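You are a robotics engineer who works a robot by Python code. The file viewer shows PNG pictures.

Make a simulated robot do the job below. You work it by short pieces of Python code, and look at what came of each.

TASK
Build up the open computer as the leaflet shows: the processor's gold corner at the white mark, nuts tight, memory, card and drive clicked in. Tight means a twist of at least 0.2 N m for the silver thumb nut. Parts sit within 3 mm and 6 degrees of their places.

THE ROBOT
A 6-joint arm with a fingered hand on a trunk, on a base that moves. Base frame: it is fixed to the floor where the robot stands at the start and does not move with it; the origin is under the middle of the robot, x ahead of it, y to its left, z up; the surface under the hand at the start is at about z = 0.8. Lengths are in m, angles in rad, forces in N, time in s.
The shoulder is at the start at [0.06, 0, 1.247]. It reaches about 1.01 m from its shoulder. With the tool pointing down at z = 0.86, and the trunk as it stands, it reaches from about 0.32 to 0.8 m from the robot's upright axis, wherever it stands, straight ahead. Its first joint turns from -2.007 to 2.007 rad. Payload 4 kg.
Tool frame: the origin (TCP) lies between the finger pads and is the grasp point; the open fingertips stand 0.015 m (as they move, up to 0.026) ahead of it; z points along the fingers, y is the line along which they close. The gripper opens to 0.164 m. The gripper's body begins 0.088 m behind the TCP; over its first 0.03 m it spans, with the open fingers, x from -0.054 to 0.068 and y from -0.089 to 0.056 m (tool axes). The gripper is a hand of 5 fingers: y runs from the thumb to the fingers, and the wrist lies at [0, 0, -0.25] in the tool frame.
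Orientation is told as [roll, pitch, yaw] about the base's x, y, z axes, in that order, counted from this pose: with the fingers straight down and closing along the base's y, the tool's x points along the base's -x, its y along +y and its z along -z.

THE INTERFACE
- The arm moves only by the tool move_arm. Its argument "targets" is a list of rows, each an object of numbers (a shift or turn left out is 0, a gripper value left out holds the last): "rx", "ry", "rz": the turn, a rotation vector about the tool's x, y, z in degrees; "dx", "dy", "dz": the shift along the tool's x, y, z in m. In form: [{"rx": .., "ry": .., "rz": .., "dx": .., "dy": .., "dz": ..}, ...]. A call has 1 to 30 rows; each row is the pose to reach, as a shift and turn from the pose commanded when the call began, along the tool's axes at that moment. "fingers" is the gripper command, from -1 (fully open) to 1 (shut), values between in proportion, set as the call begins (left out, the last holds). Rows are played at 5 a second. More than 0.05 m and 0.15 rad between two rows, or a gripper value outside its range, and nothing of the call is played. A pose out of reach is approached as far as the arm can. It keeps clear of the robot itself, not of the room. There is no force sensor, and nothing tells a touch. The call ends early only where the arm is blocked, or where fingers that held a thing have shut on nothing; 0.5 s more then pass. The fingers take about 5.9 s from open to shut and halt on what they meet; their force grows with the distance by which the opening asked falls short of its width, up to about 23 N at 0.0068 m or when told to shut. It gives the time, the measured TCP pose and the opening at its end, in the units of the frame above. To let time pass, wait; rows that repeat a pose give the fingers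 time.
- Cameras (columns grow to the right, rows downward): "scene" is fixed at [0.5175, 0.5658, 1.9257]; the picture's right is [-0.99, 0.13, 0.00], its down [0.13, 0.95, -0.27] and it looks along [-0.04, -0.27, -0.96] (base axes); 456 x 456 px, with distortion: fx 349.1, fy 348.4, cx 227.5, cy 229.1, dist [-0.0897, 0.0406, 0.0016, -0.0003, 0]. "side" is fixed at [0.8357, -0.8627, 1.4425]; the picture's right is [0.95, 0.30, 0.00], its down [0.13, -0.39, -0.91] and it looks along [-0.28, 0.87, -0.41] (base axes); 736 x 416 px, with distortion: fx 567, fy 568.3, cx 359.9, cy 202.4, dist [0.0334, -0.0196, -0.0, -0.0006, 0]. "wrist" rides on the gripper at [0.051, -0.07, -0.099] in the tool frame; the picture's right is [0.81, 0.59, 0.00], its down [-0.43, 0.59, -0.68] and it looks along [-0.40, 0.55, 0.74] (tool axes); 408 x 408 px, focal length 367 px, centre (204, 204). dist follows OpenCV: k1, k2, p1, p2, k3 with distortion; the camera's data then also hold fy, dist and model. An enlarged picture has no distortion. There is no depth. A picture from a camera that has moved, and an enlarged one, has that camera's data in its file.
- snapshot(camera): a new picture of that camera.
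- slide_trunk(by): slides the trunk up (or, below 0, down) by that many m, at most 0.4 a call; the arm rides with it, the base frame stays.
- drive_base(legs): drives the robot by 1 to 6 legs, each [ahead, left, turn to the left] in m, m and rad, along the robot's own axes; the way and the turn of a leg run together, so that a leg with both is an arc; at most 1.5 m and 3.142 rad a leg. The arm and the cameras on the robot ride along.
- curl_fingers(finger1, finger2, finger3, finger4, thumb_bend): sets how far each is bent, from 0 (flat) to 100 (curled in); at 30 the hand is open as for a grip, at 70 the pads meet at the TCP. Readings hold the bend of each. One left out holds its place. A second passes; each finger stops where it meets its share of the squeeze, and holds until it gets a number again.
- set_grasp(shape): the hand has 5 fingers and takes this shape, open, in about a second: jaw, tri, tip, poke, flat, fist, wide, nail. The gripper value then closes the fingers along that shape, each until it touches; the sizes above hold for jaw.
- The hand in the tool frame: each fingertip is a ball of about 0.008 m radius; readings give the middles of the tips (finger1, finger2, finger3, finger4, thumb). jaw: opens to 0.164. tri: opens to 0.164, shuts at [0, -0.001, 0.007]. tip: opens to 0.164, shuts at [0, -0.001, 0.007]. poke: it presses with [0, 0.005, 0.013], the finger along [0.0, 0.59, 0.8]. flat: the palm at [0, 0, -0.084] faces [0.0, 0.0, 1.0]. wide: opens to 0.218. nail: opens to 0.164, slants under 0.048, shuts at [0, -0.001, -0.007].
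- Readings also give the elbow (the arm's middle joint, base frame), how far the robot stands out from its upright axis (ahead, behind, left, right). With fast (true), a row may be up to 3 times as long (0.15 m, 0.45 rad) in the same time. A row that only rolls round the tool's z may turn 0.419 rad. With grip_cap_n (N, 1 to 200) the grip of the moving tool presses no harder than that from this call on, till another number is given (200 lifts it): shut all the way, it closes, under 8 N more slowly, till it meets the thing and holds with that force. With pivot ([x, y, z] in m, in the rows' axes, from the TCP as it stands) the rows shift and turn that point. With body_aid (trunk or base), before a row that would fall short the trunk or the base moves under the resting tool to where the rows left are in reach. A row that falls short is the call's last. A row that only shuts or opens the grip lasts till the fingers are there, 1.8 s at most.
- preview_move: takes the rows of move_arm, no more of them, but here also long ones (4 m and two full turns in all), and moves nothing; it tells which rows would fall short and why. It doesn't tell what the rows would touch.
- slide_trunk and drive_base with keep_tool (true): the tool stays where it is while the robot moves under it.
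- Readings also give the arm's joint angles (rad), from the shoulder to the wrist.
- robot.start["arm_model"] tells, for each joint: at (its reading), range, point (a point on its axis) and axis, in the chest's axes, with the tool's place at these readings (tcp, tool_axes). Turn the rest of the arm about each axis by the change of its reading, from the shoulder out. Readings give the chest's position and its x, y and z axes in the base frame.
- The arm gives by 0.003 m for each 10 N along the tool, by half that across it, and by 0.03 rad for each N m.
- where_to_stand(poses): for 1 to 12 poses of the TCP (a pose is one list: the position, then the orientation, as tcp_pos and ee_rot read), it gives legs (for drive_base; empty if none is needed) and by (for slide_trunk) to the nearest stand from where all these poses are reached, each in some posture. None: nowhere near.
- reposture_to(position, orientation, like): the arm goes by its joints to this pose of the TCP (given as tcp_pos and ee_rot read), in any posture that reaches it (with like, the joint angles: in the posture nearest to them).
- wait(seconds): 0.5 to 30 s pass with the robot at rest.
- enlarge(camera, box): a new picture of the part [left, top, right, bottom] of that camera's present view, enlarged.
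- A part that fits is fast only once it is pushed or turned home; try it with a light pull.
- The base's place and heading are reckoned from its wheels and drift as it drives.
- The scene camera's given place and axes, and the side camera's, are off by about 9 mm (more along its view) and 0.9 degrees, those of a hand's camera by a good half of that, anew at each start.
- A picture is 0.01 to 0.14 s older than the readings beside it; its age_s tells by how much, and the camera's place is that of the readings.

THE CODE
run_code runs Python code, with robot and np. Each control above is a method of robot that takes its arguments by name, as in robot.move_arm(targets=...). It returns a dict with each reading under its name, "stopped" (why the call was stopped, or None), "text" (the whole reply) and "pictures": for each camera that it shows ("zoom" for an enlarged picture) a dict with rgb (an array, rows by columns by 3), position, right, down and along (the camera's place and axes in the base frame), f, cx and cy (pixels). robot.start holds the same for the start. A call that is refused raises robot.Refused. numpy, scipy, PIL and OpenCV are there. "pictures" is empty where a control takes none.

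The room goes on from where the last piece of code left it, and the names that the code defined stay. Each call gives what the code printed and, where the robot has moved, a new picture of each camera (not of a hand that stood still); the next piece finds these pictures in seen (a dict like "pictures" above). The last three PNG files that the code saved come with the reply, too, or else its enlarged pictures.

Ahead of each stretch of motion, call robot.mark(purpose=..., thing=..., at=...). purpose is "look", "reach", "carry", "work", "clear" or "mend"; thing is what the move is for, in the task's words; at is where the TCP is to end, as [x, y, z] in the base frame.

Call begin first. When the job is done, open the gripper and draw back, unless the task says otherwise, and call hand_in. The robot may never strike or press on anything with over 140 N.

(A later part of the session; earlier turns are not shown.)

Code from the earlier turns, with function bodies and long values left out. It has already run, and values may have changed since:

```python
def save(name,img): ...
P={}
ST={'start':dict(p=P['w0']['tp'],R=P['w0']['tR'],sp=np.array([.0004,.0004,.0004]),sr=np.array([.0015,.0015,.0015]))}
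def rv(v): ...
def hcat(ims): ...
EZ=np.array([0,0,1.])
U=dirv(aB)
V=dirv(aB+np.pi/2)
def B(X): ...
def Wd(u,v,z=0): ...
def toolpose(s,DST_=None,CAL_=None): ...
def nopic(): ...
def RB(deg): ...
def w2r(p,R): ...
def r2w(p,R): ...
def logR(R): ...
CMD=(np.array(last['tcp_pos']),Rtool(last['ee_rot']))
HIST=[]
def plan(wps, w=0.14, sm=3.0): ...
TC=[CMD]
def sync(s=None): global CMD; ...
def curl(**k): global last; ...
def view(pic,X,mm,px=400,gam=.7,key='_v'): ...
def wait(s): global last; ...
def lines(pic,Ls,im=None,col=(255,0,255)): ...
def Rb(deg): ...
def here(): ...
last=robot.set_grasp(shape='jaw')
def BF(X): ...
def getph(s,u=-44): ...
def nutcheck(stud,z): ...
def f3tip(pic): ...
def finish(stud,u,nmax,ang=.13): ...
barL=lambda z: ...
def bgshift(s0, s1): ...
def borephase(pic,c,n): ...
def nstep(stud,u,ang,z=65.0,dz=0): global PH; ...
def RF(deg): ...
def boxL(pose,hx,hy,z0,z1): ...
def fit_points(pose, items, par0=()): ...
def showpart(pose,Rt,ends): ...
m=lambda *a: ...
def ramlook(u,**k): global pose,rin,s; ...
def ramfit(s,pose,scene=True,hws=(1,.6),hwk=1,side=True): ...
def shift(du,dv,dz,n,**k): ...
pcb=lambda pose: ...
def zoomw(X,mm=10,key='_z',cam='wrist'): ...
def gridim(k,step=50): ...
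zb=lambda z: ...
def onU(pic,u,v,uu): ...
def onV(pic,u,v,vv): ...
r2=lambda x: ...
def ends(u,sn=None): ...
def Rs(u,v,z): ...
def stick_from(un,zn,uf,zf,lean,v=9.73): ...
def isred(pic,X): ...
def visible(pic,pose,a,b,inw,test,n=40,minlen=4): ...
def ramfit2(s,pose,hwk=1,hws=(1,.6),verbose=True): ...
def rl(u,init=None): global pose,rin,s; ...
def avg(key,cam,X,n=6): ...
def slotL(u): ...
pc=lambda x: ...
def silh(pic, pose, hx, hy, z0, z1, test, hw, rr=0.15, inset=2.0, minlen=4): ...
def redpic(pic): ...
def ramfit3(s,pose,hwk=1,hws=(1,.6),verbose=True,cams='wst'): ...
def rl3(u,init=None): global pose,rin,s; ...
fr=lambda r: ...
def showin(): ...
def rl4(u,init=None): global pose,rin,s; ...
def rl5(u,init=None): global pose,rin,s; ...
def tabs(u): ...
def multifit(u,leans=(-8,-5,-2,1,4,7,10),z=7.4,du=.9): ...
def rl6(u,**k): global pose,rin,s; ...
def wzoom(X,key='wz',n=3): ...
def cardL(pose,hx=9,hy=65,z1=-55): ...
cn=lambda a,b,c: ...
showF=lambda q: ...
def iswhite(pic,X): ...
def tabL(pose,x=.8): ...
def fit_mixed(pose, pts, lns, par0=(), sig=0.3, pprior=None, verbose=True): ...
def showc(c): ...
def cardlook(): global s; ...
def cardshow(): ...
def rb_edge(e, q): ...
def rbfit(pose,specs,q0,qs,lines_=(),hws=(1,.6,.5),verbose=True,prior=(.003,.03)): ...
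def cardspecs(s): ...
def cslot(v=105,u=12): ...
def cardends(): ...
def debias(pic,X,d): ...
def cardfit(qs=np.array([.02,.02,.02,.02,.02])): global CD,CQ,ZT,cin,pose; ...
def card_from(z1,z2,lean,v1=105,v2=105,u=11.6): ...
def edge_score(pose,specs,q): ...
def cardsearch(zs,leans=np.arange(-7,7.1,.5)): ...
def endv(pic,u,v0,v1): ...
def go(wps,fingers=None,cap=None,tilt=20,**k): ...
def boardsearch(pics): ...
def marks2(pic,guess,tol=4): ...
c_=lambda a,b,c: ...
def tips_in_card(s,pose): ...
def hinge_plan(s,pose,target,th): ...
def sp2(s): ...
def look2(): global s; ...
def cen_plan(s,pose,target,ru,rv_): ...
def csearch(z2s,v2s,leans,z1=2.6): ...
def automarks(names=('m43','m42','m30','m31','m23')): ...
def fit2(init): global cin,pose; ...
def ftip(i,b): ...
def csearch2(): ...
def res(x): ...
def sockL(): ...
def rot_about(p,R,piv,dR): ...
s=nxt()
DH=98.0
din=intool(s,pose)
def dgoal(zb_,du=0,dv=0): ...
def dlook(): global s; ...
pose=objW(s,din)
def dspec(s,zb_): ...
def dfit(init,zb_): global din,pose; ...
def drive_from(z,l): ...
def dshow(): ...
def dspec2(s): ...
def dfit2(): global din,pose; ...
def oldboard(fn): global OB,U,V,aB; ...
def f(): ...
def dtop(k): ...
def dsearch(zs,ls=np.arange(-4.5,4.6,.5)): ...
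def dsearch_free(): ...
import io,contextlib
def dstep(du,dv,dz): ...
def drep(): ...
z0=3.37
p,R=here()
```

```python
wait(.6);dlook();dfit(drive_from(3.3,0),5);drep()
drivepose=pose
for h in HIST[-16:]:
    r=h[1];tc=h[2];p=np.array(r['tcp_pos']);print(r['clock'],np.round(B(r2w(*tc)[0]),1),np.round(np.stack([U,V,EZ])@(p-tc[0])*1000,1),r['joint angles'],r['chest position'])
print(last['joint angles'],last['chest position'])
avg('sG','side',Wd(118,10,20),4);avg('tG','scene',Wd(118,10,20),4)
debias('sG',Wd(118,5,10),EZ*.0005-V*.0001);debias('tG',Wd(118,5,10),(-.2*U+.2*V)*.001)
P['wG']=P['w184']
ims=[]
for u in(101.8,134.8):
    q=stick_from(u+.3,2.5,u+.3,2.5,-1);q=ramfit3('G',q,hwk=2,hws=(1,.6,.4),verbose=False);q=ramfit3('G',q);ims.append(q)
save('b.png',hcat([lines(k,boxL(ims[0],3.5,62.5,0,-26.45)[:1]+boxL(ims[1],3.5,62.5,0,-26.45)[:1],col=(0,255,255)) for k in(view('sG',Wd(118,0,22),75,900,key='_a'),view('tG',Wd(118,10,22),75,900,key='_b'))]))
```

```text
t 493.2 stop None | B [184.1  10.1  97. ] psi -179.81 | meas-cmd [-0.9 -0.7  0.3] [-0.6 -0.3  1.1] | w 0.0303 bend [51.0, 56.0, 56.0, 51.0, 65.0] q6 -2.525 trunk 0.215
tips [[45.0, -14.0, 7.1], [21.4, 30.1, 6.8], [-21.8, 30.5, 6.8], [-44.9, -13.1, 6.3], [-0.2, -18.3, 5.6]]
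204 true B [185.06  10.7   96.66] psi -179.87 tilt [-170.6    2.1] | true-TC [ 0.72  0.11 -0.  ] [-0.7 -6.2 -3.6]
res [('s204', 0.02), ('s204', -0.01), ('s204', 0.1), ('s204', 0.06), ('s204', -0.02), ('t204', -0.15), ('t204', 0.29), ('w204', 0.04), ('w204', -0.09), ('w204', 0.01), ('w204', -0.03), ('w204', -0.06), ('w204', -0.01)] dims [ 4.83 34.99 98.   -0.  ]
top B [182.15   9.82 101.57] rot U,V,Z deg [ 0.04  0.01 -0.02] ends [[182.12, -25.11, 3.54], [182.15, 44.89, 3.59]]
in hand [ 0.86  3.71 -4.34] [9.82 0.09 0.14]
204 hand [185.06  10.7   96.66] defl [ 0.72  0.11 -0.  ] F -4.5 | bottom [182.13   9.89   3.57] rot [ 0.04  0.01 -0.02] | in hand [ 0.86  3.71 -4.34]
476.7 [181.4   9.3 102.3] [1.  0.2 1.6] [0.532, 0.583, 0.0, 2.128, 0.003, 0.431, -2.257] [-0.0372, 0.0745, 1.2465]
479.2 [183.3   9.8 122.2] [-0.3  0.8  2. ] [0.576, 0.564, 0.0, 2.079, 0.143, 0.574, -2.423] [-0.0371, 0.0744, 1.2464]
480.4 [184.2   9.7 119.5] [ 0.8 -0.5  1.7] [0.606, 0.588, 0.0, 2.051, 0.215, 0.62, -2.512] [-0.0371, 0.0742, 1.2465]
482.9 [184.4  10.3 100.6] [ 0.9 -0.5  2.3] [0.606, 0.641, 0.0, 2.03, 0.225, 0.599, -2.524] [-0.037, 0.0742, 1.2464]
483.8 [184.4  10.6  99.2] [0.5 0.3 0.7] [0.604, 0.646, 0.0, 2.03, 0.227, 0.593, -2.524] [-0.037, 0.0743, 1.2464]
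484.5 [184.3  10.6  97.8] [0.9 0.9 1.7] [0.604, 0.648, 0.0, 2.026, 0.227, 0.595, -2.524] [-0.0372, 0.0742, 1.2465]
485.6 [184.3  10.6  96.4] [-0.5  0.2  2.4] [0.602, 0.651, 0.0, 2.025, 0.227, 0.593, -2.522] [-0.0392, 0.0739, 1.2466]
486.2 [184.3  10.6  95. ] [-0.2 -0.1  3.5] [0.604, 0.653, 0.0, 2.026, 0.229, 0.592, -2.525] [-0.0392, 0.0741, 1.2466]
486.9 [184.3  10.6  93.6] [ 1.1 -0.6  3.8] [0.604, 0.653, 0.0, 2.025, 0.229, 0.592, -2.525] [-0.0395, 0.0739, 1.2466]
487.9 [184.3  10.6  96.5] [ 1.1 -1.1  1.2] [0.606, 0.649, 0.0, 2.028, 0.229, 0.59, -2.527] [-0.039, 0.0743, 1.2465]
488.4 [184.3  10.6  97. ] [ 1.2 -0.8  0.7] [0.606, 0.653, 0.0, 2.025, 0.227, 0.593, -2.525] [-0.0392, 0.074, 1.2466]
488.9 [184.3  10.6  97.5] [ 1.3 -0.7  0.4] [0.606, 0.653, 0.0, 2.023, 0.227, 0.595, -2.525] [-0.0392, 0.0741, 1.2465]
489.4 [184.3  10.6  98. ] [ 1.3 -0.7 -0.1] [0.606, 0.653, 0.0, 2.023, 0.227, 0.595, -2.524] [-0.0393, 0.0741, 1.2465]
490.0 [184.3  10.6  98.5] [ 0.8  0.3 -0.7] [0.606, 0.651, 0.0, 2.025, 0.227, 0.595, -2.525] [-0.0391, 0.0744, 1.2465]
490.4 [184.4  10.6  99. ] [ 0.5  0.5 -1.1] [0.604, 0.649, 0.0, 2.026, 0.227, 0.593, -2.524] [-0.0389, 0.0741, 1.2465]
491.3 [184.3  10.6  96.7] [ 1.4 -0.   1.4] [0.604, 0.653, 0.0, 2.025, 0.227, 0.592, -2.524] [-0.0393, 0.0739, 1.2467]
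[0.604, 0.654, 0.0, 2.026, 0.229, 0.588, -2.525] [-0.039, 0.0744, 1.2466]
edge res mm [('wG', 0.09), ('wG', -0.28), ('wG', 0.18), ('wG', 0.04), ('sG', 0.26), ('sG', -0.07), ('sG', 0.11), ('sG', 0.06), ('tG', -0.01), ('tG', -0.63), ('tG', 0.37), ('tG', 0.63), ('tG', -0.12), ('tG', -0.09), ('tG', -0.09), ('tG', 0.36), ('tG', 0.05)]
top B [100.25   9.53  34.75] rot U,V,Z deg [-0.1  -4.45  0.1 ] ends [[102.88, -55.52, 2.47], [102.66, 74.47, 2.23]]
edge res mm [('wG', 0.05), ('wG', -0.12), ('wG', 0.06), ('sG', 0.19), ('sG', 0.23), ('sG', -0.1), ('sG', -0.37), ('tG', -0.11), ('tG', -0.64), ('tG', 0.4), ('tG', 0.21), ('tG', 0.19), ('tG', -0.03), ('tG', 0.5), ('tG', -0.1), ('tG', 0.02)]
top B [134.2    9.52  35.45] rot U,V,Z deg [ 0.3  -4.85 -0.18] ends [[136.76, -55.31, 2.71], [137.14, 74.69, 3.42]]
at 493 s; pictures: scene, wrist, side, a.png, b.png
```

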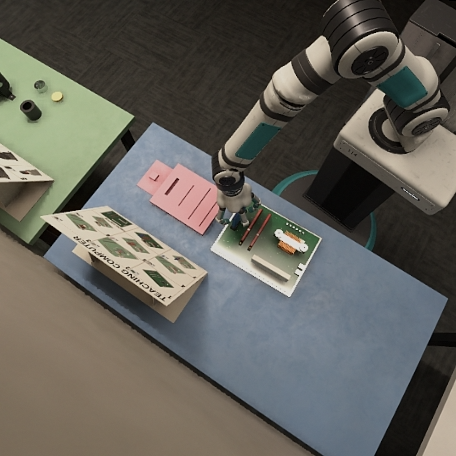

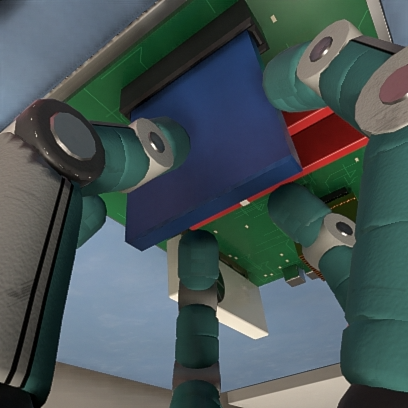

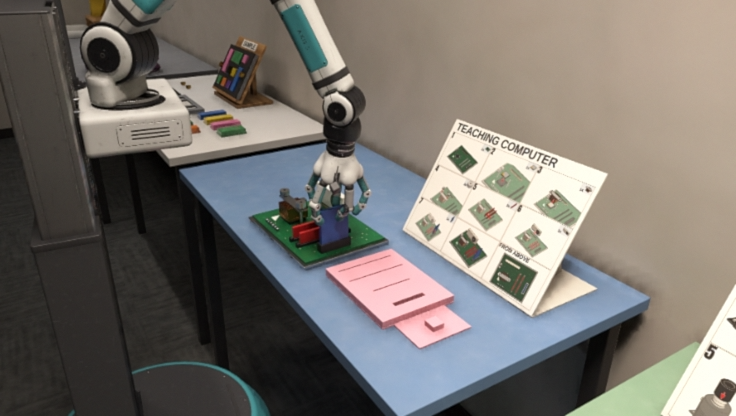

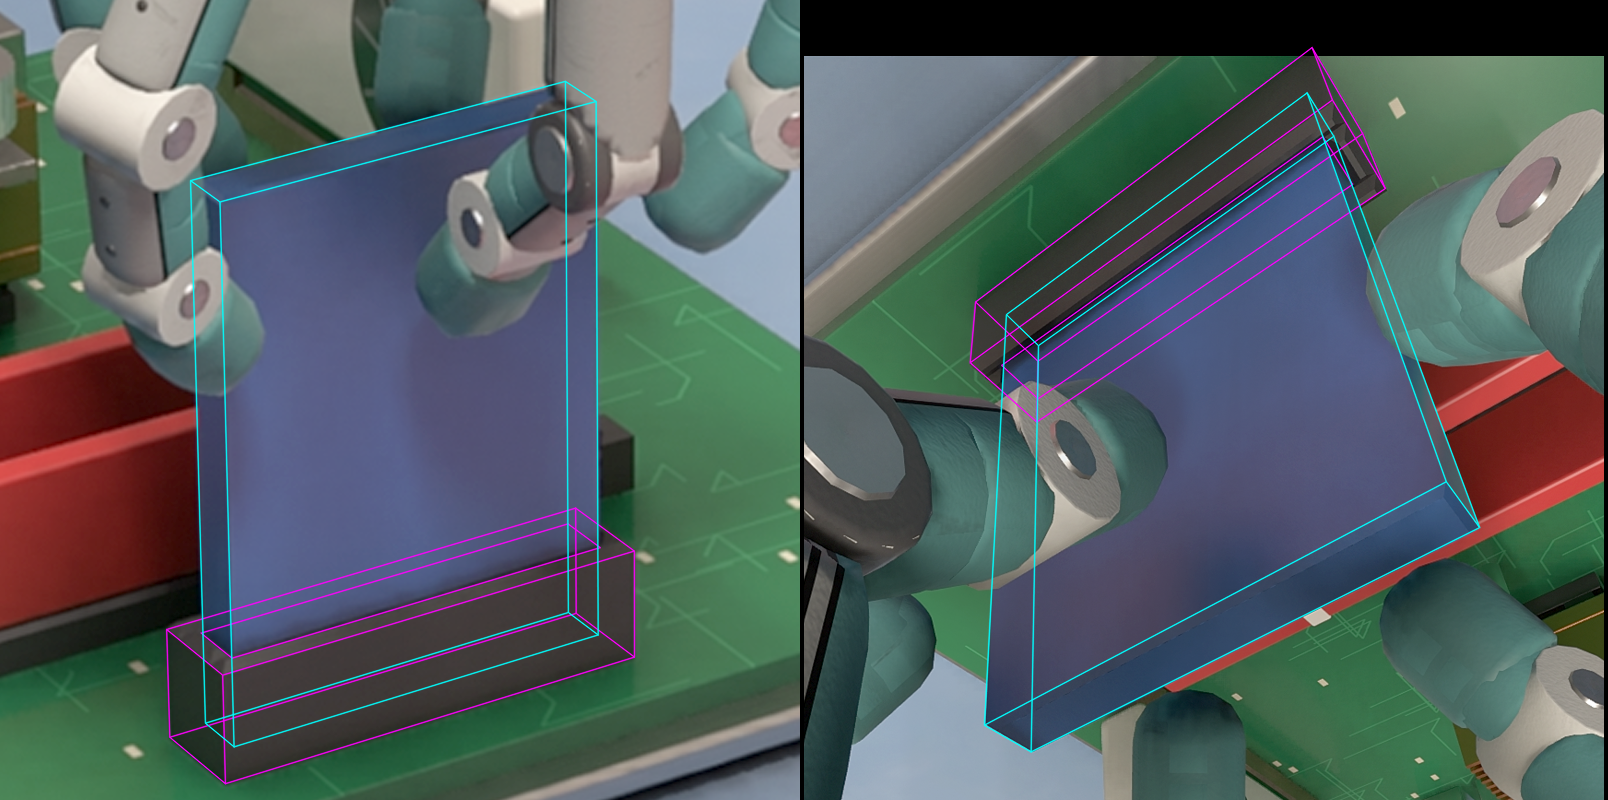

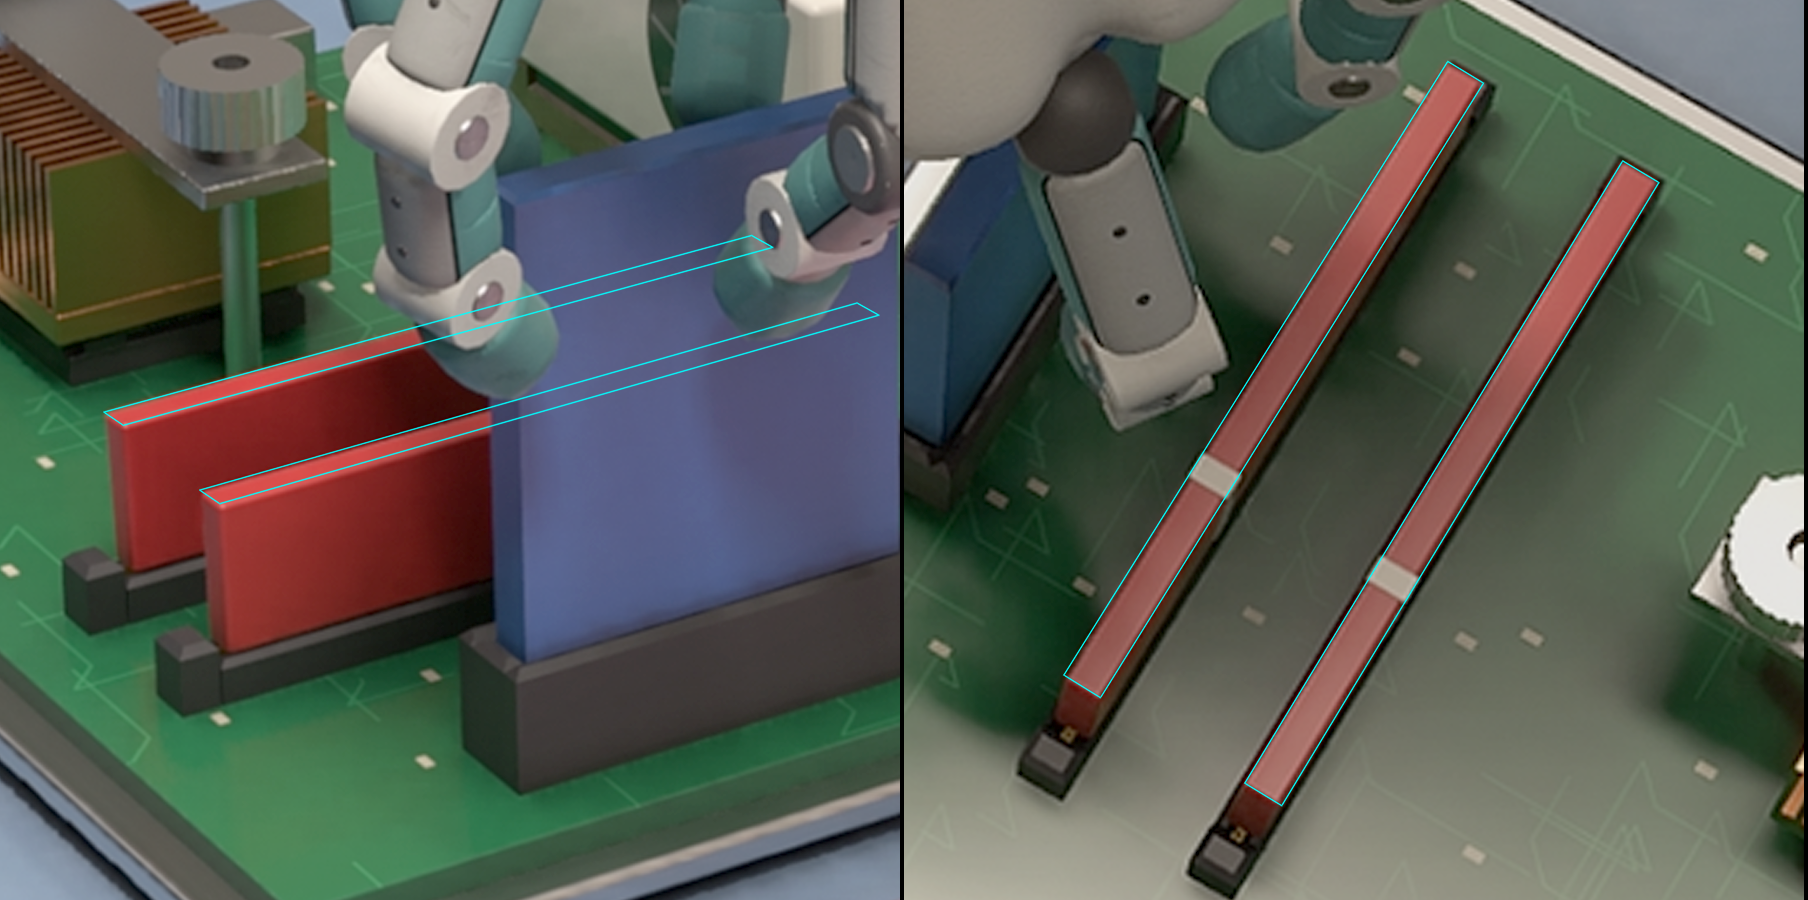

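```python
Bm=np.stack([U,V,EZ])
for k in range(112,205):
    k=str(k)
    if k not in ST: continue
    r=ST[k]['r'];p,R=w2r(*toolpose(k));d=Bm@(p-ST[k]['tc'][0])*1000
    print(k,r['clock'],'true-TC',np.round(d,2),'read-true',np.round(Bm@(np.array(r['tcp_pos'])-p)*1000,1),'chest',np.round(np.array(r['chest position'])*1000-[0,0,1200],1),np.round(np.array(r['chest axes'][2][:2])*1000,1),r['robot x, y, heading'])
nopic()
```

```text
0.7 -0.6  0.2] chest [-38.2  74.   47. ] [0.9 0.8] [-0.038, 0.0704, 0.755]
141 345.7 true-TC [ 0.32 -2.14  3.87] read-true [0.9 0.2 1.2] chest [-39.1  72.6  47.4] [0.4 0.5] [-0.038, 0.0704, 0.755]
142 347.3 true-TC [-0.07 -2.9   3.32] read-true [-0.1 -0.1 -0.5] chest [-39.2  72.4  47.4] [0.3 0.4] [-0.038, 0.0704, 0.755]
143 354.2 true-TC [ 0.49 -1.75  0.49] read-true [-0.8  0.2 -0.4] chest [-38.2  74.8  47.7] [0.9 1. ] [-0.038, 0.0704, 0.755]
144 357.1 true-TC [ 0.67 -2.22  5.62] read-true [-0.7 -0.4  2.7] chest [-38.8  73.1  46. ] [-0.7  0. ] [-0.038, 0.0704, 0.755]
145 359.0 true-TC [ 0.92 -2.03  9.22] read-true [-1.1  0.8  0.6] chest [-38.8  73.1  46.2] [-0.7  0.1] [-0.038, 0.0704, 0.755]
146 364.0 true-TC [ 0.91 -2.26  0.65] read-true [-0.2 -0.9 -0. ] chest [-38.1  74.5  46.6] [0.9 1. ] [-0.038, 0.0704, 0.755]
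147 366.5 true-TC [ 1.48 -0.96  0.77] read-true [-0.1 -1.8  0.2] chest [-38.4  74.6  46.6] [0.6 1.1] [-0.038, 0.0704, 0.755]
148 368.3 true-TC [ 1.81 -1.61 -1.26] read-true [ 0.8 -0.7 -0.1] chest [-37.9  74.8  46.5] [1.1 1.2] [-0.038, 0.0704, 0.755]
149 375.4 true-TC [ 1.02 -2.03  0.72] read-true [0.4 1.3 0. ] chest [-36.8  73.5  46.6] [1.4 0.5] [-0.038, 0.0704, 0.755]
150 378.9 true-TC [-0.01  0.43  1.13] read-true [ 0.6  0.3 -0.8] chest [-36.9  73.7  46.6] [1.3 0.6] [-0.038, 0.0704, 0.755]
151 380.7 true-TC [ 0.52 -1.53  0.64] read-true [0. 0. 0.] chest [-36.6  73.5  46.5] [1.6 0.5] [-0.038, 0.0704, 0.755]
152 386.0 true-TC [ 0.98 -0.18 -0.05] read-true [ 0.8 -0.8  0.6] chest [-39.4  75.5  46.2] [0.8 1.7] [-0.038, 0.0704, 0.755]
153 387.4 true-TC [ 1.25 -0.51 -0.26] read-true [-0.5  0.4  0.4] chest [-39.4  75.5  46.2] [0.8 1.7] [-0.038, 0.0704, 0.755]
154 388.9 true-TC [ 1.08 -0.1   1.13] read-true [ 0.2  0.1 -0.4] chest [-39.6  75.5  46.3] [0.7 1.7] [-0.038, 0.0704, 0.755]
155 391.1 true-TC [0.68 0.31 2.55] read-true [ 0.4 -0.3 -1.3] chest [-39.6  75.3  46.3] [0.7 1.5] [-0.038, 0.0704, 0.755]
156 392.4 true-TC [1.1  1.37 3.32] read-true [ 0.2 -0.1 -1.6] chest [-39.5  75.3  46.2] [0.8 1.5] [-0.038, 0.0704, 0.755]
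157 394.9 true-TC [2.53 2.05 6.14] read-true [-0.4  0.1  0.8] chest [-39.   73.1  46. ] [0.5 1.1] [-0.038, 0.0704, 0.755]
158 396.8 true-TC [3.18 2.51 7.04] read-true [-0.4  0.3 -1.2] chest [-38.6  73.   46.1] [0.8 1.1] [-0.038, 0.0704, 0.755]
159 396.8 true-TC [3.18 2.52 7.05] read-true [-0.4  0.3 -1.2] chest [-38.6  73.   46.1] [0.8 1.1] [-0.038, 0.0704, 0.755]
160 397.9 true-TC [3.02 3.83 8.58] read-true [-0.1 -0.6  0.2] chest [-39.1  72.6  46.1] [0.3 0.7] [-0.038, 0.0704, 0.755]
161 399.4 true-TC [ 1.53 -0.59 -0.48] read-true [ 0.6 -0.8 -0.5] chest [-37.3  75.6  46.4] [1.2 1.7] [-0.038, 0.0704, 0.755]
162 400.2 true-TC [ 1.61 -0.18 -1.28] read-true [ 0.1 -0.2  0.1] chest [-36.9  75.7  46.4] [1.5 1.8] [-0.038, 0.0704, 0.755]
163 402.1 true-TC [ 0.64 -0.38  1.27] read-true [ 0.4 -0.8  0.4] chest [-38.7  75.2  46.3] [0.7 1.6] [-0.038, 0.0704, 0.755]
164 410.2 true-TC [2.42 8.64 1.67] read-true [-1.3 -1.1  1. ] chest [-35.3  76.5  46.7] [2.7 3.2] [-0.038, 0.0705, 0.755]
165 412.6 true-TC [-0.36 -0.2   4.38] read-true [-0.2  0.3 -0.3] chest [-39.1  74.5  46.2] [0.3 1.5] [-0.0381, 0.0704, 0.755]
166 414.0 true-TC [-1.46 -0.6   6.31] read-true [ 0.1 -1.3  0.4] chest [-40.3  74.6  47.8] [-0.2  1.2] [-0.038, 0.0704, 0.755]
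167 415.1 true-TC [0.9  0.37 2.61] read-true [ 0.3 -1.4  0.5] chest [-37.1  74.9  47.1] [0.6 1.4] [-0.0379, 0.0704, 0.755]
168 418.1 true-TC [1.43 0.04 4.6 ] read-true [ 0.1 -0.6  0.7] chest [-38.9  74.2  46.1] [0.2 1.1] [-0.038, 0.0704, 0.755]
169 419.4 true-TC [2.17 1.12 2.45] read-true [-0.2 -0.7  0.4] chest [-37.6  74.4  47.1] [1.  1.6] [-0.0379, 0.0704, 0.755]
170 420.5 true-TC [2.55 2.77 5.76] read-true [-0.6 -0.4 -0.3] chest [-37.8  74.1  47.2] [0.9 1.3] [-0.038, 0.0704, 0.755]
171 422.8 true-TC [ 0.45 -0.33 -0.59] read-true [-0.5  0.1  2.4] chest [-37.4  74.3  47. ] [1.3 1.5] [-0.038, 0.0704, 0.755]
172 426.6 true-TC [ 0.9  -0.87  1.77] read-true [ 0.1  0.1 -0.2] chest [-37.8  75.2  46.5] [0.6 1.5] [-0.038, 0.0704, 0.755]
173 429.6 true-TC [ 1.54 -0.89  2.5 ] read-true [ 0.3 -0.6  1.4] chest [-37.7  75.4  46.4] [0.7 1.6] [-0.038, 0.0704, 0.755]
174 431.6 true-TC [2.09 0.82 5.87] read-true [-0.6  0.4  0.9] chest [-38.2  74.7  46.5] [0.3 1.1] [-0.038, 0.0704, 0.755]
175 432.8 true-TC [ 1.21 -0.39  0.36] read-true [-0.4  1.6  0.5] chest [-37.9  75.3  46.3] [0.6 1.6] [-0.038, 0.0704, 0.755]
176 434.5 true-TC [ 1.87 -1.04  1.71] read-true [-0.2 -0.3 -0.6] chest [-37.8  75.3  46.5] [0.7 1.6] [-0.038, 0.0704, 0.755]
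177 440.4 true-TC [ 0.41  1.38 -0.33] read-true [0. 0. 0.] chest [-37.2  73.9  46.9] [1.6 0.3] [-0.038, 0.0704, 0.755]
178 443.2 true-TC [ 0.39 -0.03  2.76] read-true [0. 0. 0.] chest [-37.2  73.8  46.9] [1.7 0.2] [-0.038, 0.0704, 0.755]
179 445.3 true-TC [0.37 0.64 2.02] read-true [0. 0. 0.] chest [-37.1  73.7  46.8] [1.8 0.1] [-0.038, 0.0704, 0.755]
180 449.6 true-TC [-0.02  0.23  1.61] read-true [ 0.2 -0.2 -0.1] chest [-37.9  72.6  46.5] [1.  0.7] [-0.038, 0.0704, 0.755]
181 452.0 true-TC [ 1.48 -0.52  1.31] read-true [ 0.2 -1.1 -1. ] chest [-37.9  72.6  46.6] [1.  0.7] [-0.038, 0.0704, 0.755]
182 454.2 true-TC [ 0.51 -0.29  3.15] read-true [-0.4  0.2 -0.4] chest [-38.1  72.4  46.6] [0.9 0.6] [-0.038, 0.0704, 0.755]
183 455.9 true-TC [0.12 0.57 3.57] read-true [-0.3  0.   0.1] chest [-38.7  73.7  46.2] [0.4 0.8] [-0.038, 0.0704, 0.755]
184 462.3 true-TC [1.02 0.08 1.27] read-true [-0.5  0.8 -0.1] chest [-37.8  73.7  46.8] [0.9 0.8] [-0.038, 0.0704, 0.755]
185 465.1 true-TC [ 1.59  0.15 12.32] read-true [-0.7  0.1  1.1] chest [-40.2  73.2  47. ] [-0.9  0. ] [-0.038, 0.0704, 0.755]
186 473.5 true-TC [-0.48  0.42  2.51] read-true [-0.3  0.9  0.9] chest [-37.7  74.5  46.5] [0.5 0.9] [-0.038, 0.0704, 0.755]
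187 475.2 true-TC [1.62 0.76 1.47] read-true [ 0.3 -0.3 -0.2] chest [-37.3  74.4  46.5] [0.8 0.8] [-0.0379, 0.0704, 0.755]
188 476.7 true-TC [ 1.49 -0.44  1.61] read-true [-0.4  0.7 -0. ] chest [-37.2  74.5  46.5] [1.  0.9] [-0.038, 0.0704, 0.755]
189 479.2 true-TC [0.94 0.2  1.34] read-true [-1.3  0.6  0.6] chest [-37.1  74.4  46.4] [1.  0.8] [-0.038, 0.0704, 0.755]
190 480.4 true-TC [ 1.36 -0.36  1.28] read-true [-0.6 -0.1  0.4] chest [-37.1  74.2  46.5] [1.  0.7] [-0.038, 0.0704, 0.755]
191 482.9 true-TC [ 1.33 -0.74  1.77] read-true [-0.4  0.3  0.6] chest [-37.   74.2  46.4] [1.1 0.7] [-0.038, 0.0704, 0.755]
192 483.8 true-TC [ 0.74 -0.32  1.32] read-true [-0.3  0.6 -0.6] chest [-37.   74.3  46.4] [1.1 0.7] [-0.038, 0.0704, 0.755]
193 484.5 true-TC [ 1.   -0.04  1.89] read-true [-0.1  0.9 -0.1] chest [-37.2  74.2  46.5] [1.  0.7] [-0.038, 0.0704, 0.755]
194 485.6 true-TC [0.72 0.48 2.18] read-true [-1.2 -0.3  0.3] chest [-39.2  73.9  46.6] [0.8 0.3] [-0.038, 0.0704, 0.755]
195 486.2 true-TC [ 1.21 -0.34  3.4 ] read-true [-1.4  0.2  0.1] chest [-39.2  74.1  46.6] [0.8 0.4] [-0.038, 0.0704, 0.755]
196 486.9 true-TC [ 1.26 -0.24  4.27] read-true [-0.2 -0.4 -0.4] chest [-39.5  73.9  46.6] [0.6 0.3] [-0.038, 0.0704, 0.755]
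197 487.9 true-TC [ 1.42 -0.58  1.56] read-true [-0.3 -0.6 -0.3] chest [-39.   74.3  46.5] [1.  0.6] [-0.038, 0.0704, 0.755]
198 488.4 true-TC [ 1.38 -0.52  1.24] read-true [-0.2 -0.3 -0.5] chest [-39.2  74.   46.6] [0.8 0.4] [-0.038, 0.0704, 0.755]
199 488.9 true-TC [ 1.47 -0.34  0.93] read-true [-0.2 -0.4 -0.5] chest [-39.2  74.1  46.5] [0.9 0.5] [-0.038, 0.0704, 0.755]
200 489.4 true-TC [ 1.48 -0.29  0.39] read-true [-0.2 -0.5 -0.4] chest [-39.3  74.1  46.5] [0.8 0.5] [-0.038, 0.0704, 0.755]
201 490.0 true-TC [ 1.5  -0.31 -0.03] read-true [-0.7  0.6 -0.6] chest [-39.1  74.4  46.5] [1.  0.7] [-0.038, 0.0704, 0.755]
202 490.4 true-TC [ 1.45 -0.34 -0.43] read-true [-0.9  0.8 -0.6] chest [-38.9  74.1  46.5] [1.1 0.5] [-0.038, 0.0704, 0.755]
203 492.6 true-TC [0.69 0.18 0.02] read-true [-0.9 -0.7  0.3] chest [-39.   74.4  46.6] [1.1 0.7] [-0.038, 0.0704, 0.755]
204 493.2 true-TC [ 0.72  0.11 -0.  ] read-true [-0.9 -0.6  0.3] chest [-39.   74.4  46.6] [1.1 0.7] [-0.038, 0.0704, 0.755]
at 493 s; pictures: n.png
```

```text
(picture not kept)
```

```python
def f():
    for u,ks in[(101.8,range(116,131)),(134.8,range(136,149))]:
        for k in ks:
            k=str(k)
            try:
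                best=None
                with contextlib.redirect_stdout(io.StringIO()):
                    q=stick_from(u+.3,3,u+.3,3,0);q=ramfit3(k,q,hwk=3,hws=(1,.6,.4),verbose=False);q=ramfit3(k,q,verbose=False)
                r=ST[k]['r'];p,R=w2r(*toolpose(k));d=np.stack([U,V,EZ])@(p-ST[k]['tc'][0])*1000
                print(k,'hand',np.round(B(toolpose(k)[0]),1),'dz %.1f'%d[2],np.round(np.array(r['chest axes'][2][:2])*1000,1),[int(b) for b in r['bend']],end=' ');showpart(q,Rb(0),[(0,-65,-32.5),(0,65,-32.5)])
            except Exception as e: print(k,'fail',e)
oldboard(f);nopic()
```

```text
116 hand [101.4  23.1  32.9] dz 3.5 [0.3 1.1] [59, 68, 68, 59, 69] top B [102.28  10.58  36.38] rot U,V,Z deg [-1.4  -0.17  0.04] ends [[102.41, -55.2, 5.49], [102.34, 74.76, 2.3]]
117 hand [102.2  19.7  26.3] dz 1.9 [0.5 1.3] [55, 69, 68, 55, 68] top B [104.5   10.5   36.39] rot U,V,Z deg [-1.41  3.88  0.23] ends [[102.61, -55.29, 5.57], [101.98, 74.67, 2.38]]
118 hand [104.1 -31.2  58.1] dz 0.1 [0.7 0.9] [55, 69, 69, 55, 70] top B [99.72 13.76 34.08] rot U,V,Z deg [-0.42 -5.06 -0.13] ends [[102.42, -51.48, 2.17], [102.75, 78.52, 1.24]]
119 hand [102.6 -32.8  48. ] dz 3.1 [0.5 0.8] [30, 69, 69, 30, 70] top B [98.57 10.42 31.97] rot U,V,Z deg [-0.15 -5.82  0.28] ends [[102.18, -54.65, -0.18], [101.57, 75.34, -0.54]]
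120 hand [100.1 -33.9  40.4] dz 2.0 [0.7 0.9] [30, 68, 68, 30, 70] top B [99.99  9.51 34.99] rot U,V,Z deg [ 0.46 -4.61 -0.31] ends [[102.27, -55.23, 2.06], [102.94, 74.76, 3.12]]
121 hand [100.8 -33.9  38.9] dz -1.5 [0.8 1.1] [30, 70, 70, 30, 68] top B [99.68 10.34 32.38] rot U,V,Z deg [-0.89 -3.71  1.37] ends [[103.3, -55.11, 1.02], [100.27, 74.84, -1.1]]
122 hand [ 99.5 -33.7  39.8] dz -1.1 [1.  1.1] [30, 70, 70, 30, 68] top B [103.19   9.79  34.9 ] rot U,V,Z deg [-0.35  2.41  0.13] ends [[101.98, -55.4, 2.83], [101.67, 74.59, 2.04]]
123 hand [ 98.4 -33.6  43.2] dz 0.3 [0.9 0.9] [30, 67, 67, 30, 70] top B [99.82 10.13 36.05] rot U,V,Z deg [-0.75 -4.37 -0.25] ends [[101.98, -55.3, 4.49], [102.62, 74.69, 2.8]]
124 hand [102.    8.3  55.8] dz -1.0 [0.8 1.1] [66, 67, 68, 66, 70] top B [101.54   9.97  36.44] rot U,V,Z deg [-0.87 -1.03 -0.03] ends [[102.08, -55.51, 4.94], [102.16, 74.47, 2.97]]
125 hand [102.6   6.1  54.7] dz 9.9 [-0.5  0.1] [67, 67, 66, 67, 71] top B [101.42   9.5   35.06] rot U,V,Z deg [ 0.26 -1.18 -0.1 ] ends [[101.98, -55.35, 2.27], [102.19, 74.65, 2.85]]
126 hand [101.6  11.1  35.7] dz -0.3 [0.9 1.1] [54, 62, 58, 54, 67] top B [104.62  10.51  34.17] rot U,V,Z deg [0.53 3.73 1.07] ends [[103.69, -54.19, 1.09], [101.32, 75.78, 2.38]]
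127 hand [101.   11.5  38.7] dz -0.3 [0.8 1.1] [58, 60, 58, 58, 69] top B [99.91  9.7  35.32] rot U,V,Z deg [-0.06 -4.51  0.  ] ends [[102.46, -55.33, 2.99], [102.46, 74.67, 2.86]]
128 hand [101.   10.7  37.4] dz 0.4 [0.8 1.1] [58, 60, 58, 58, 69] top B [99.88  9.71 35.32] rot U,V,Z deg [-0.1  -4.56  0.02] ends [[102.48, -55.34, 3.03], [102.45, 74.66, 2.81]]
129 hand [101.5  14.4  37.1] dz 0.1 [0.9 1.2] [58, 62, 67, 58, 69] top B [101.66   9.75  35.42] rot U,V,Z deg [-0.05 -1.9   0.07] ends [[102.81, -55.28, 2.99], [102.65, 74.72, 2.88]]
130 hand [101.3  13.4  38.6] dz -1.2 [1.2 1.4] [58, 62, 67, 58, 69] top B [101.05   9.82  35.37] rot U,V,Z deg [-0.37 -3.17  0.34] ends [[103.23, -55.38, 3.35], [102.48, 74.61, 2.48]]
136 hand [134.2  10.1  38.2] dz 2.3 [0.7 1.1] [56, 69, 69, 59, 67] top B [138.33   9.7   40.03] rot U,V,Z deg [-0.07  4.26 -0.15] ends [[135.74, -55.33, 7.71], [136.08, 74.67, 7.54]]
137 hand [132.    8.2  36.5] dz 3.4 [0.2 0.7] [60, 69, 68, 57, 69] top B [136.07  10.27  36.81] rot U,V,Z deg [-2.81  2.47 -0.31] ends [[134.38, -56.24, 7.57], [134.95, 73.6, 1.19]]
138 hand [136.1   8.5  37.6] dz 1.3 [0.6 0.8] [60, 68, 67, 57, 69] top B [135.52   9.68  40.22] rot U,V,Z deg [ 0.05 -2.32 -0.14] ends [[136.68, -55.3, 7.69], [136.99, 74.7, 7.8]]
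139 hand [137.1   9.1  39.2] dz -1.0 [1.1 0.8] [61, 68, 67, 57, 69] top B [134.71   9.12  38.58] rot U,V,Z deg [ 1.81 -1.4  -1.21] ends [[134.17, -54.81, 4.04], [136.85, 75.09, 8.17]]
140 hand [136.4   8.7  41.2] dz -0.4 [0.9 0.8] [61, 68, 67, 56, 69] top B [136.01  10.27  37.13] rot U,V,Z deg [-2.56  0.96 -0.65] ends [[134.75, -56.11, 7.58], [136.17, 73.75, 1.76]]
141 hand [136.2   8.2  37.8] dz 3.9 [0.4 0.5] [61, 68, 67, 57, 69] top B [137.66   9.94  36.99] rot U,V,Z deg [-3.93 -5.89  3.46] ends [[144.75, -56.91, 9.38], [137.37, 72.55, 0.09]]
142 hand [136.1   9.9  36.4] dz 3.3 [0.3 0.4] [60, 68, 67, 57, 69] top B [138.11  10.67  37.08] rot U,V,Z deg [-4.52  0.19  3.07] ends [[141.55, -56.6, 9.8], [134.58, 72.81, -0.43]]
143 hand [135.3  27.6  63.5] dz 0.5 [0.9 1. ] [64, 66, 66, 66, 70] top B [134.85   9.06  40.14] rot U,V,Z deg [1.15 0.11 0.41] ends [[135.24, -55.28, 6.34], [134.33, 74.69, 8.96]]
144 hand [134.3  30.1  55.6] dz 5.6 [-0.7  0. ] [66, 66, 68, 66, 69] top B [132.54   9.66  35.05] rot U,V,Z deg [ 0.14 -4.37 -0.28] ends [[134.71, -55.26, 2.47], [135.33, 74.73, 2.82]]
145 hand [136.7  30.3  54.7] dz 9.2 [-0.7  0.1] [66, 67, 68, 67, 71] top B [134.84   9.66  34.81] rot U,V,Z deg [ 0.27  0.09 -0.12] ends [[134.65, -55.19, 2.01], [134.92, 74.81, 2.62]]
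146 hand [134.6   9.8  58.7] dz 0.7 [0.9 1. ] [53, 65, 65, 53, 67] top B [134.88  -1.19  36.09] rot U,V,Z deg [-3.37 -0.77  1.67] ends [[137.22, -67.96, 7.48], [133.47, 61.76, -0.19]]
147 hand [135.1  11.1  37.1] dz 0.8 [0.6 1.1] [58, 67, 67, 59, 69] top B [136.09   9.84  35.15] rot U,V,Z deg [-0.17  2.11  0.21] ends [[135.14, -55.25, 2.86], [134.64, 74.75, 2.49]]
148 hand [134.3  10.5  38.9] dz -1.3 [1.1 1.2] [59, 68, 68, 61, 68] top B [136.68   9.83  35.2 ] rot U,V,Z deg [-0.14  2.85  0.27] ends [[135.37, -55.25, 2.89], [134.76, 74.75, 2.59]]
at 493 s; pictures: n.png
```

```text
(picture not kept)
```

```python
zfree=B(toolpose(s)[0])[2];OFF=[.72,.11,0.0]
def chest(): return np.round(np.array(last['chest axes'][2][:2])*1000,1)
def drep():
    d=np.stack([U,V,EZ])@(w2r(*toolpose(s))[0]-ST[s]['tc'][0])*1000-OFF;bt=B(pose[0]+pose[1]@m(0,0,-DH))
    print(s,'hand',np.round(B(toolpose(s)[0]),2),'defl',np.round(d,2),'F %.1f'%(d[2]*3.3),chest(),'| bottom',np.round(bt,2),'rot',np.round(np.degrees(np.stack([U,V,EZ])@logR(pose[1]@Rb(0).T)),2),'| in hand',np.round(din[0]*1000,2));return d[2]*3.3,bt
robot.mark(purpose='work',thing='drive',at=list(map(float,CMD[0]+EZ*.002)))
curl(finger1=57.5,finger4=57.5,finger2=70.5,finger3=70.5,thumb_bend=70.3)
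dlook();dfit(drive_from(3.3,0),5);drep()
```

```text
t 494.4 stop None | B [186.3  11.   96.1] psi -179.86 | meas-cmd [ 1.3  0.4 -0.6] [ 0.6 -3.5  0.1] | w 0.0179 bend [57.0, 63.0, 63.0, 57.0, 70.0] q6 -2.525 trunk 0.215
tips [[33.1, -11.6, 7.4], [10.3, 16.9, 8.8], [-11.1, 16.5, 10.2], [-33.1, -11.3, 7.3], [-0.6, -6.5, 7.4]]
205 true B [186.48  10.79  96.6 ] psi -179.86 tilt [-169.8    3.2] | true-TC [ 2.13  0.22 -0.06] [ 0.3 -7.1 -3.6]
res [('s205', 0.03), ('s205', 0.02), ('s205', 0.11), ('s205', 0.09), ('s205', -0.02), ('t205', -0.12), ('t205', 0.38), ('w205', 0.03), ('w205', -0.08), ('w205', 0.0), ('w205', -0.03), ('w205', -0.03), ('w205', 0.0)] dims [ 4.82 34.99 98.   -0.  ]
top B [182.09   9.8  101.45] rot U,V,Z deg [ 0.07  0.01 -0.  ] ends [[182.07, -25.07, 3.41], [182.07, 44.93, 3.5]]
in hand [ 0.96  5.15 -4.04] [9.76 0.12 0.12]
205 hand [186.48  10.79  96.6 ] defl [ 1.41  0.11 -0.06] F -0.2 [1.4 0.4] | bottom [182.07   9.93   3.45] rot [ 0.07  0.01 -0.  ] | in hand [ 0.96  5.15 -4.04]
at 494 s; pictures: scene, wrist, side, a.png
```

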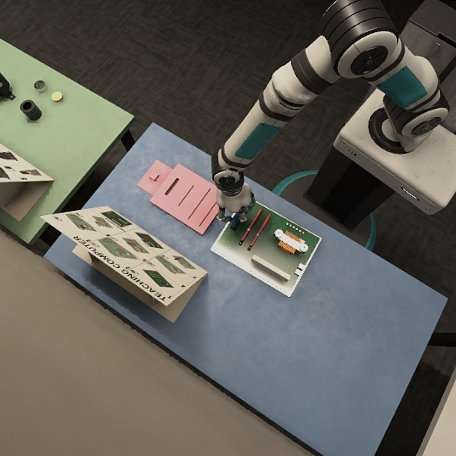

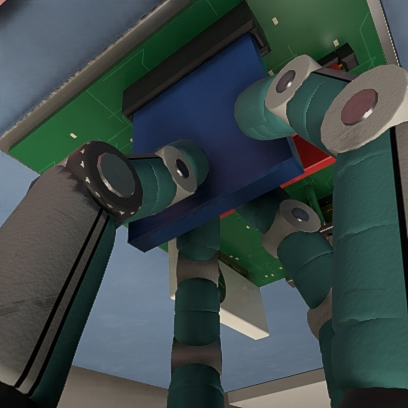

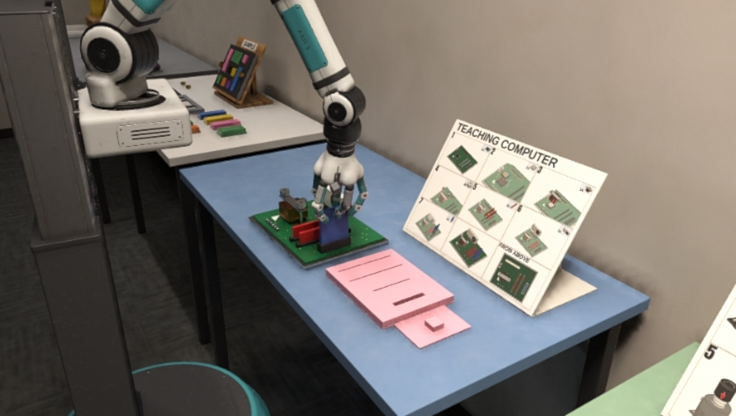

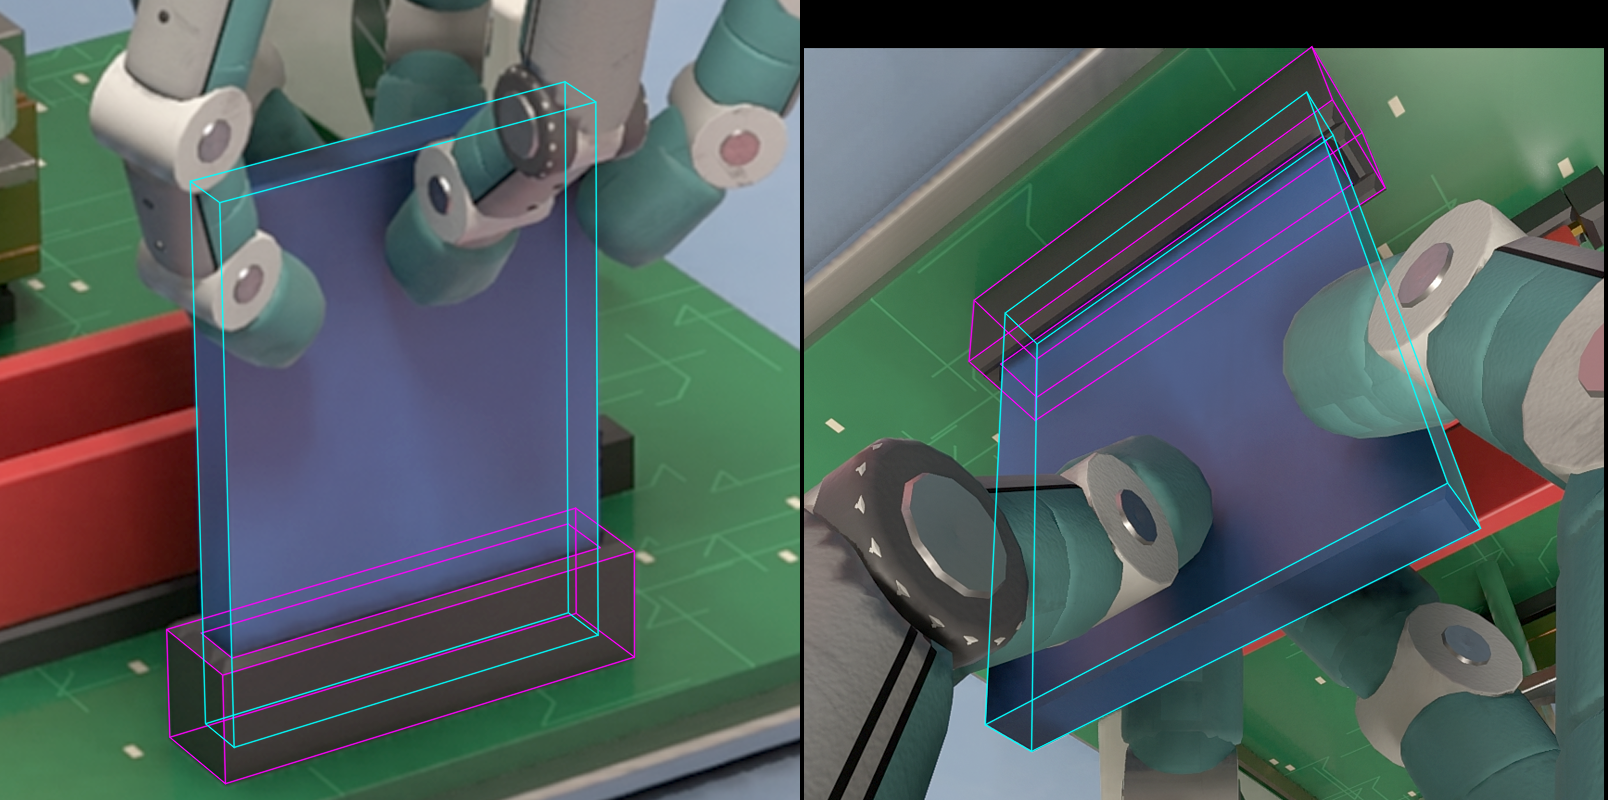

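```python
robot.mark(purpose='clear',thing='drive',at=list(map(float,w2r(Wd(186,10,132),RB(180))[0])))
curl(finger1=46,finger4=46,finger2=57,finger3=57,thumb_bend=62)
dlook();dfit(drive_from(3.3,0),5);drep()
T=np.array(last['fingertips'])*1000;assert T[0,0]>44 and T[3,0]<-44 and T[1,1]>22 and T[2,1]>22 and T[4,1]<-16
sync(s);TC[0]=CMD;OFF=[0,0,0];p,R=here()
wps=[(p+(U*1+EZ*36)*.001,rv(V*np.radians(5))@RB(180),.009),(Wd(140,35,140),RB(160),.02),(Wd(25,95,110),RB(95),.02),(Wd(12,101,90),RB(90),.008)]
ps=plan(wps,sm=3);print(len(ps),[np.round(B(r2w(*q)[0])).tolist() for q in ps])
robot.mark(purpose='reach',thing='card',at=list(map(float,w2r(Wd(12,101,60),RB(90))[0])))
go(wps,sm=3)
CQ=np.array([7.92,64.95,49.97,1.56,-62.02]);cardlook();pose=cardsearch(np.arange(1,6,.5));cardfit()
```

```text
t 495.7 stop None | B [184.1  11.4  96.8] psi -179.93 | meas-cmd [-2.4  0.6  0.2] [-1.5 -1.6 -0.9] | w 0.0393 bend [46.0, 56.0, 56.0, 46.0, 62.0] q6 -2.525 trunk 0.215
tips [[54.5, -17.3, 6.0], [21.0, 28.9, 7.5], [-21.6, 29.0, 8.3], [-54.9, -18.6, 7.0], [0.7, -24.2, 6.6]]
206 true B [185.09  10.73  96.6 ] psi -179.87 tilt [-170.9    1.9] | true-TC [ 0.75  0.14 -0.06] [-1.  -5.9 -3.6]
res [('s206', 0.02), ('s206', -0.01), ('s206', 0.11), ('s206', 0.09), ('s206', -0.01), ('t206', -0.16), ('t206', 0.26), ('w206', 0.03), ('w206', -0.1), ('w206', 0.05), ('w206', -0.01), ('w206', -0.16), ('w206', -0.0)] dims [ 4.82 34.99 98.   -0.  ]
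top B [182.18   9.87 101.53] rot U,V,Z deg [ 0.02  0.07 -0.03] ends [[182.04, -25.11, 3.52], [182.08, 44.89, 3.54]]
in hand [ 0.85  3.72 -4.35] [9.77 0.1  0.15]
206 hand [185.09  10.73  96.6 ] defl [ 0.03  0.03 -0.06] F -0.2 [1.1 0.7] | bottom [182.06   9.89   3.53] rot [ 0.02  0.07 -0.03] | in hand [ 0.85  3.72 -4.35]
21 [[185.0, 11.0, 98.0], [185.0, 11.0, 103.0], [186.0, 11.0, 112.0], [186.0, 11.0, 120.0], [185.0, 11.0, 129.0], [175.0, 16.0, 134.0], [159.0, 25.0, 137.0], [143.0, 33.0, 139.0], [128.0, 41.0, 137.0], [115.0, 48.0, 133.0], [101.0, 55.0, 130.0], [87.0, 63.0, 126.0], [74.0, 70.0, 123.0], [60.0, 77.0, 119.0], [46.0, 84.0, 116.0], [33.0, 91.0, 112.0], [24.0, 95.0, 107.0], [19.0, 98.0, 101.0], [15.0, 100.0, 95.0], [13.0, 101.0, 91.0], [12.0, 101.0, 90.0]]
t 500.5 stop None | B [ 11.3 100.9  93.6] psi 90.04 | meas-cmd [-0.7 -0.1  3.6] [2.  3.  0.7] | w 0.0394 bend [46.0, 56.0, 56.0, 46.0, 62.0] q6 -0.246 trunk 0.215
207 true B [ 11.33 101.03  92.47] psi 90.16 tilt [-3.1  2.2] | true-TC [-0.67  0.02  2.47] [2.2 3.1 2.9]
tips [[54.5, -17.3, 6.0], [22.4, 29.6, 6.9], [-21.0, 30.2, 5.5], [-54.9, -18.6, 7.0], [0.7, -24.2, 6.6]]
best [6.97 2.5  0.   0.5 ]
res [('s207', -0.01), ('s207', 0.03), ('s207', -0.29), ('s207', 0.53), ('s207', -0.04), ('s207', -0.37), ('t207', 0.21), ('t207', -0.57), ('t207', -0.06), ('t207', -0.25), ('t207', -0.13), ('t207', -0.47), ('w207', 0.06), ('w207', -0.03), ('w207', 0.01), ('w207', 0.02), ('w207', 0.03)] dims [  7.92  64.92  49.97   1.56 -62.02]
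top B [ 11.85 104.84  64.18] rot U,V,Z deg [0.36 0.18 0.19] ends [[-31.34, 105.09, 2.3], [54.66, 105.37, 2.03]]
in hand [-0.61  3.75 28.3 ] [-0.23  0.   -0.02]
at 501 s; pictures: scene, wrist, side, a.png, c.png
```

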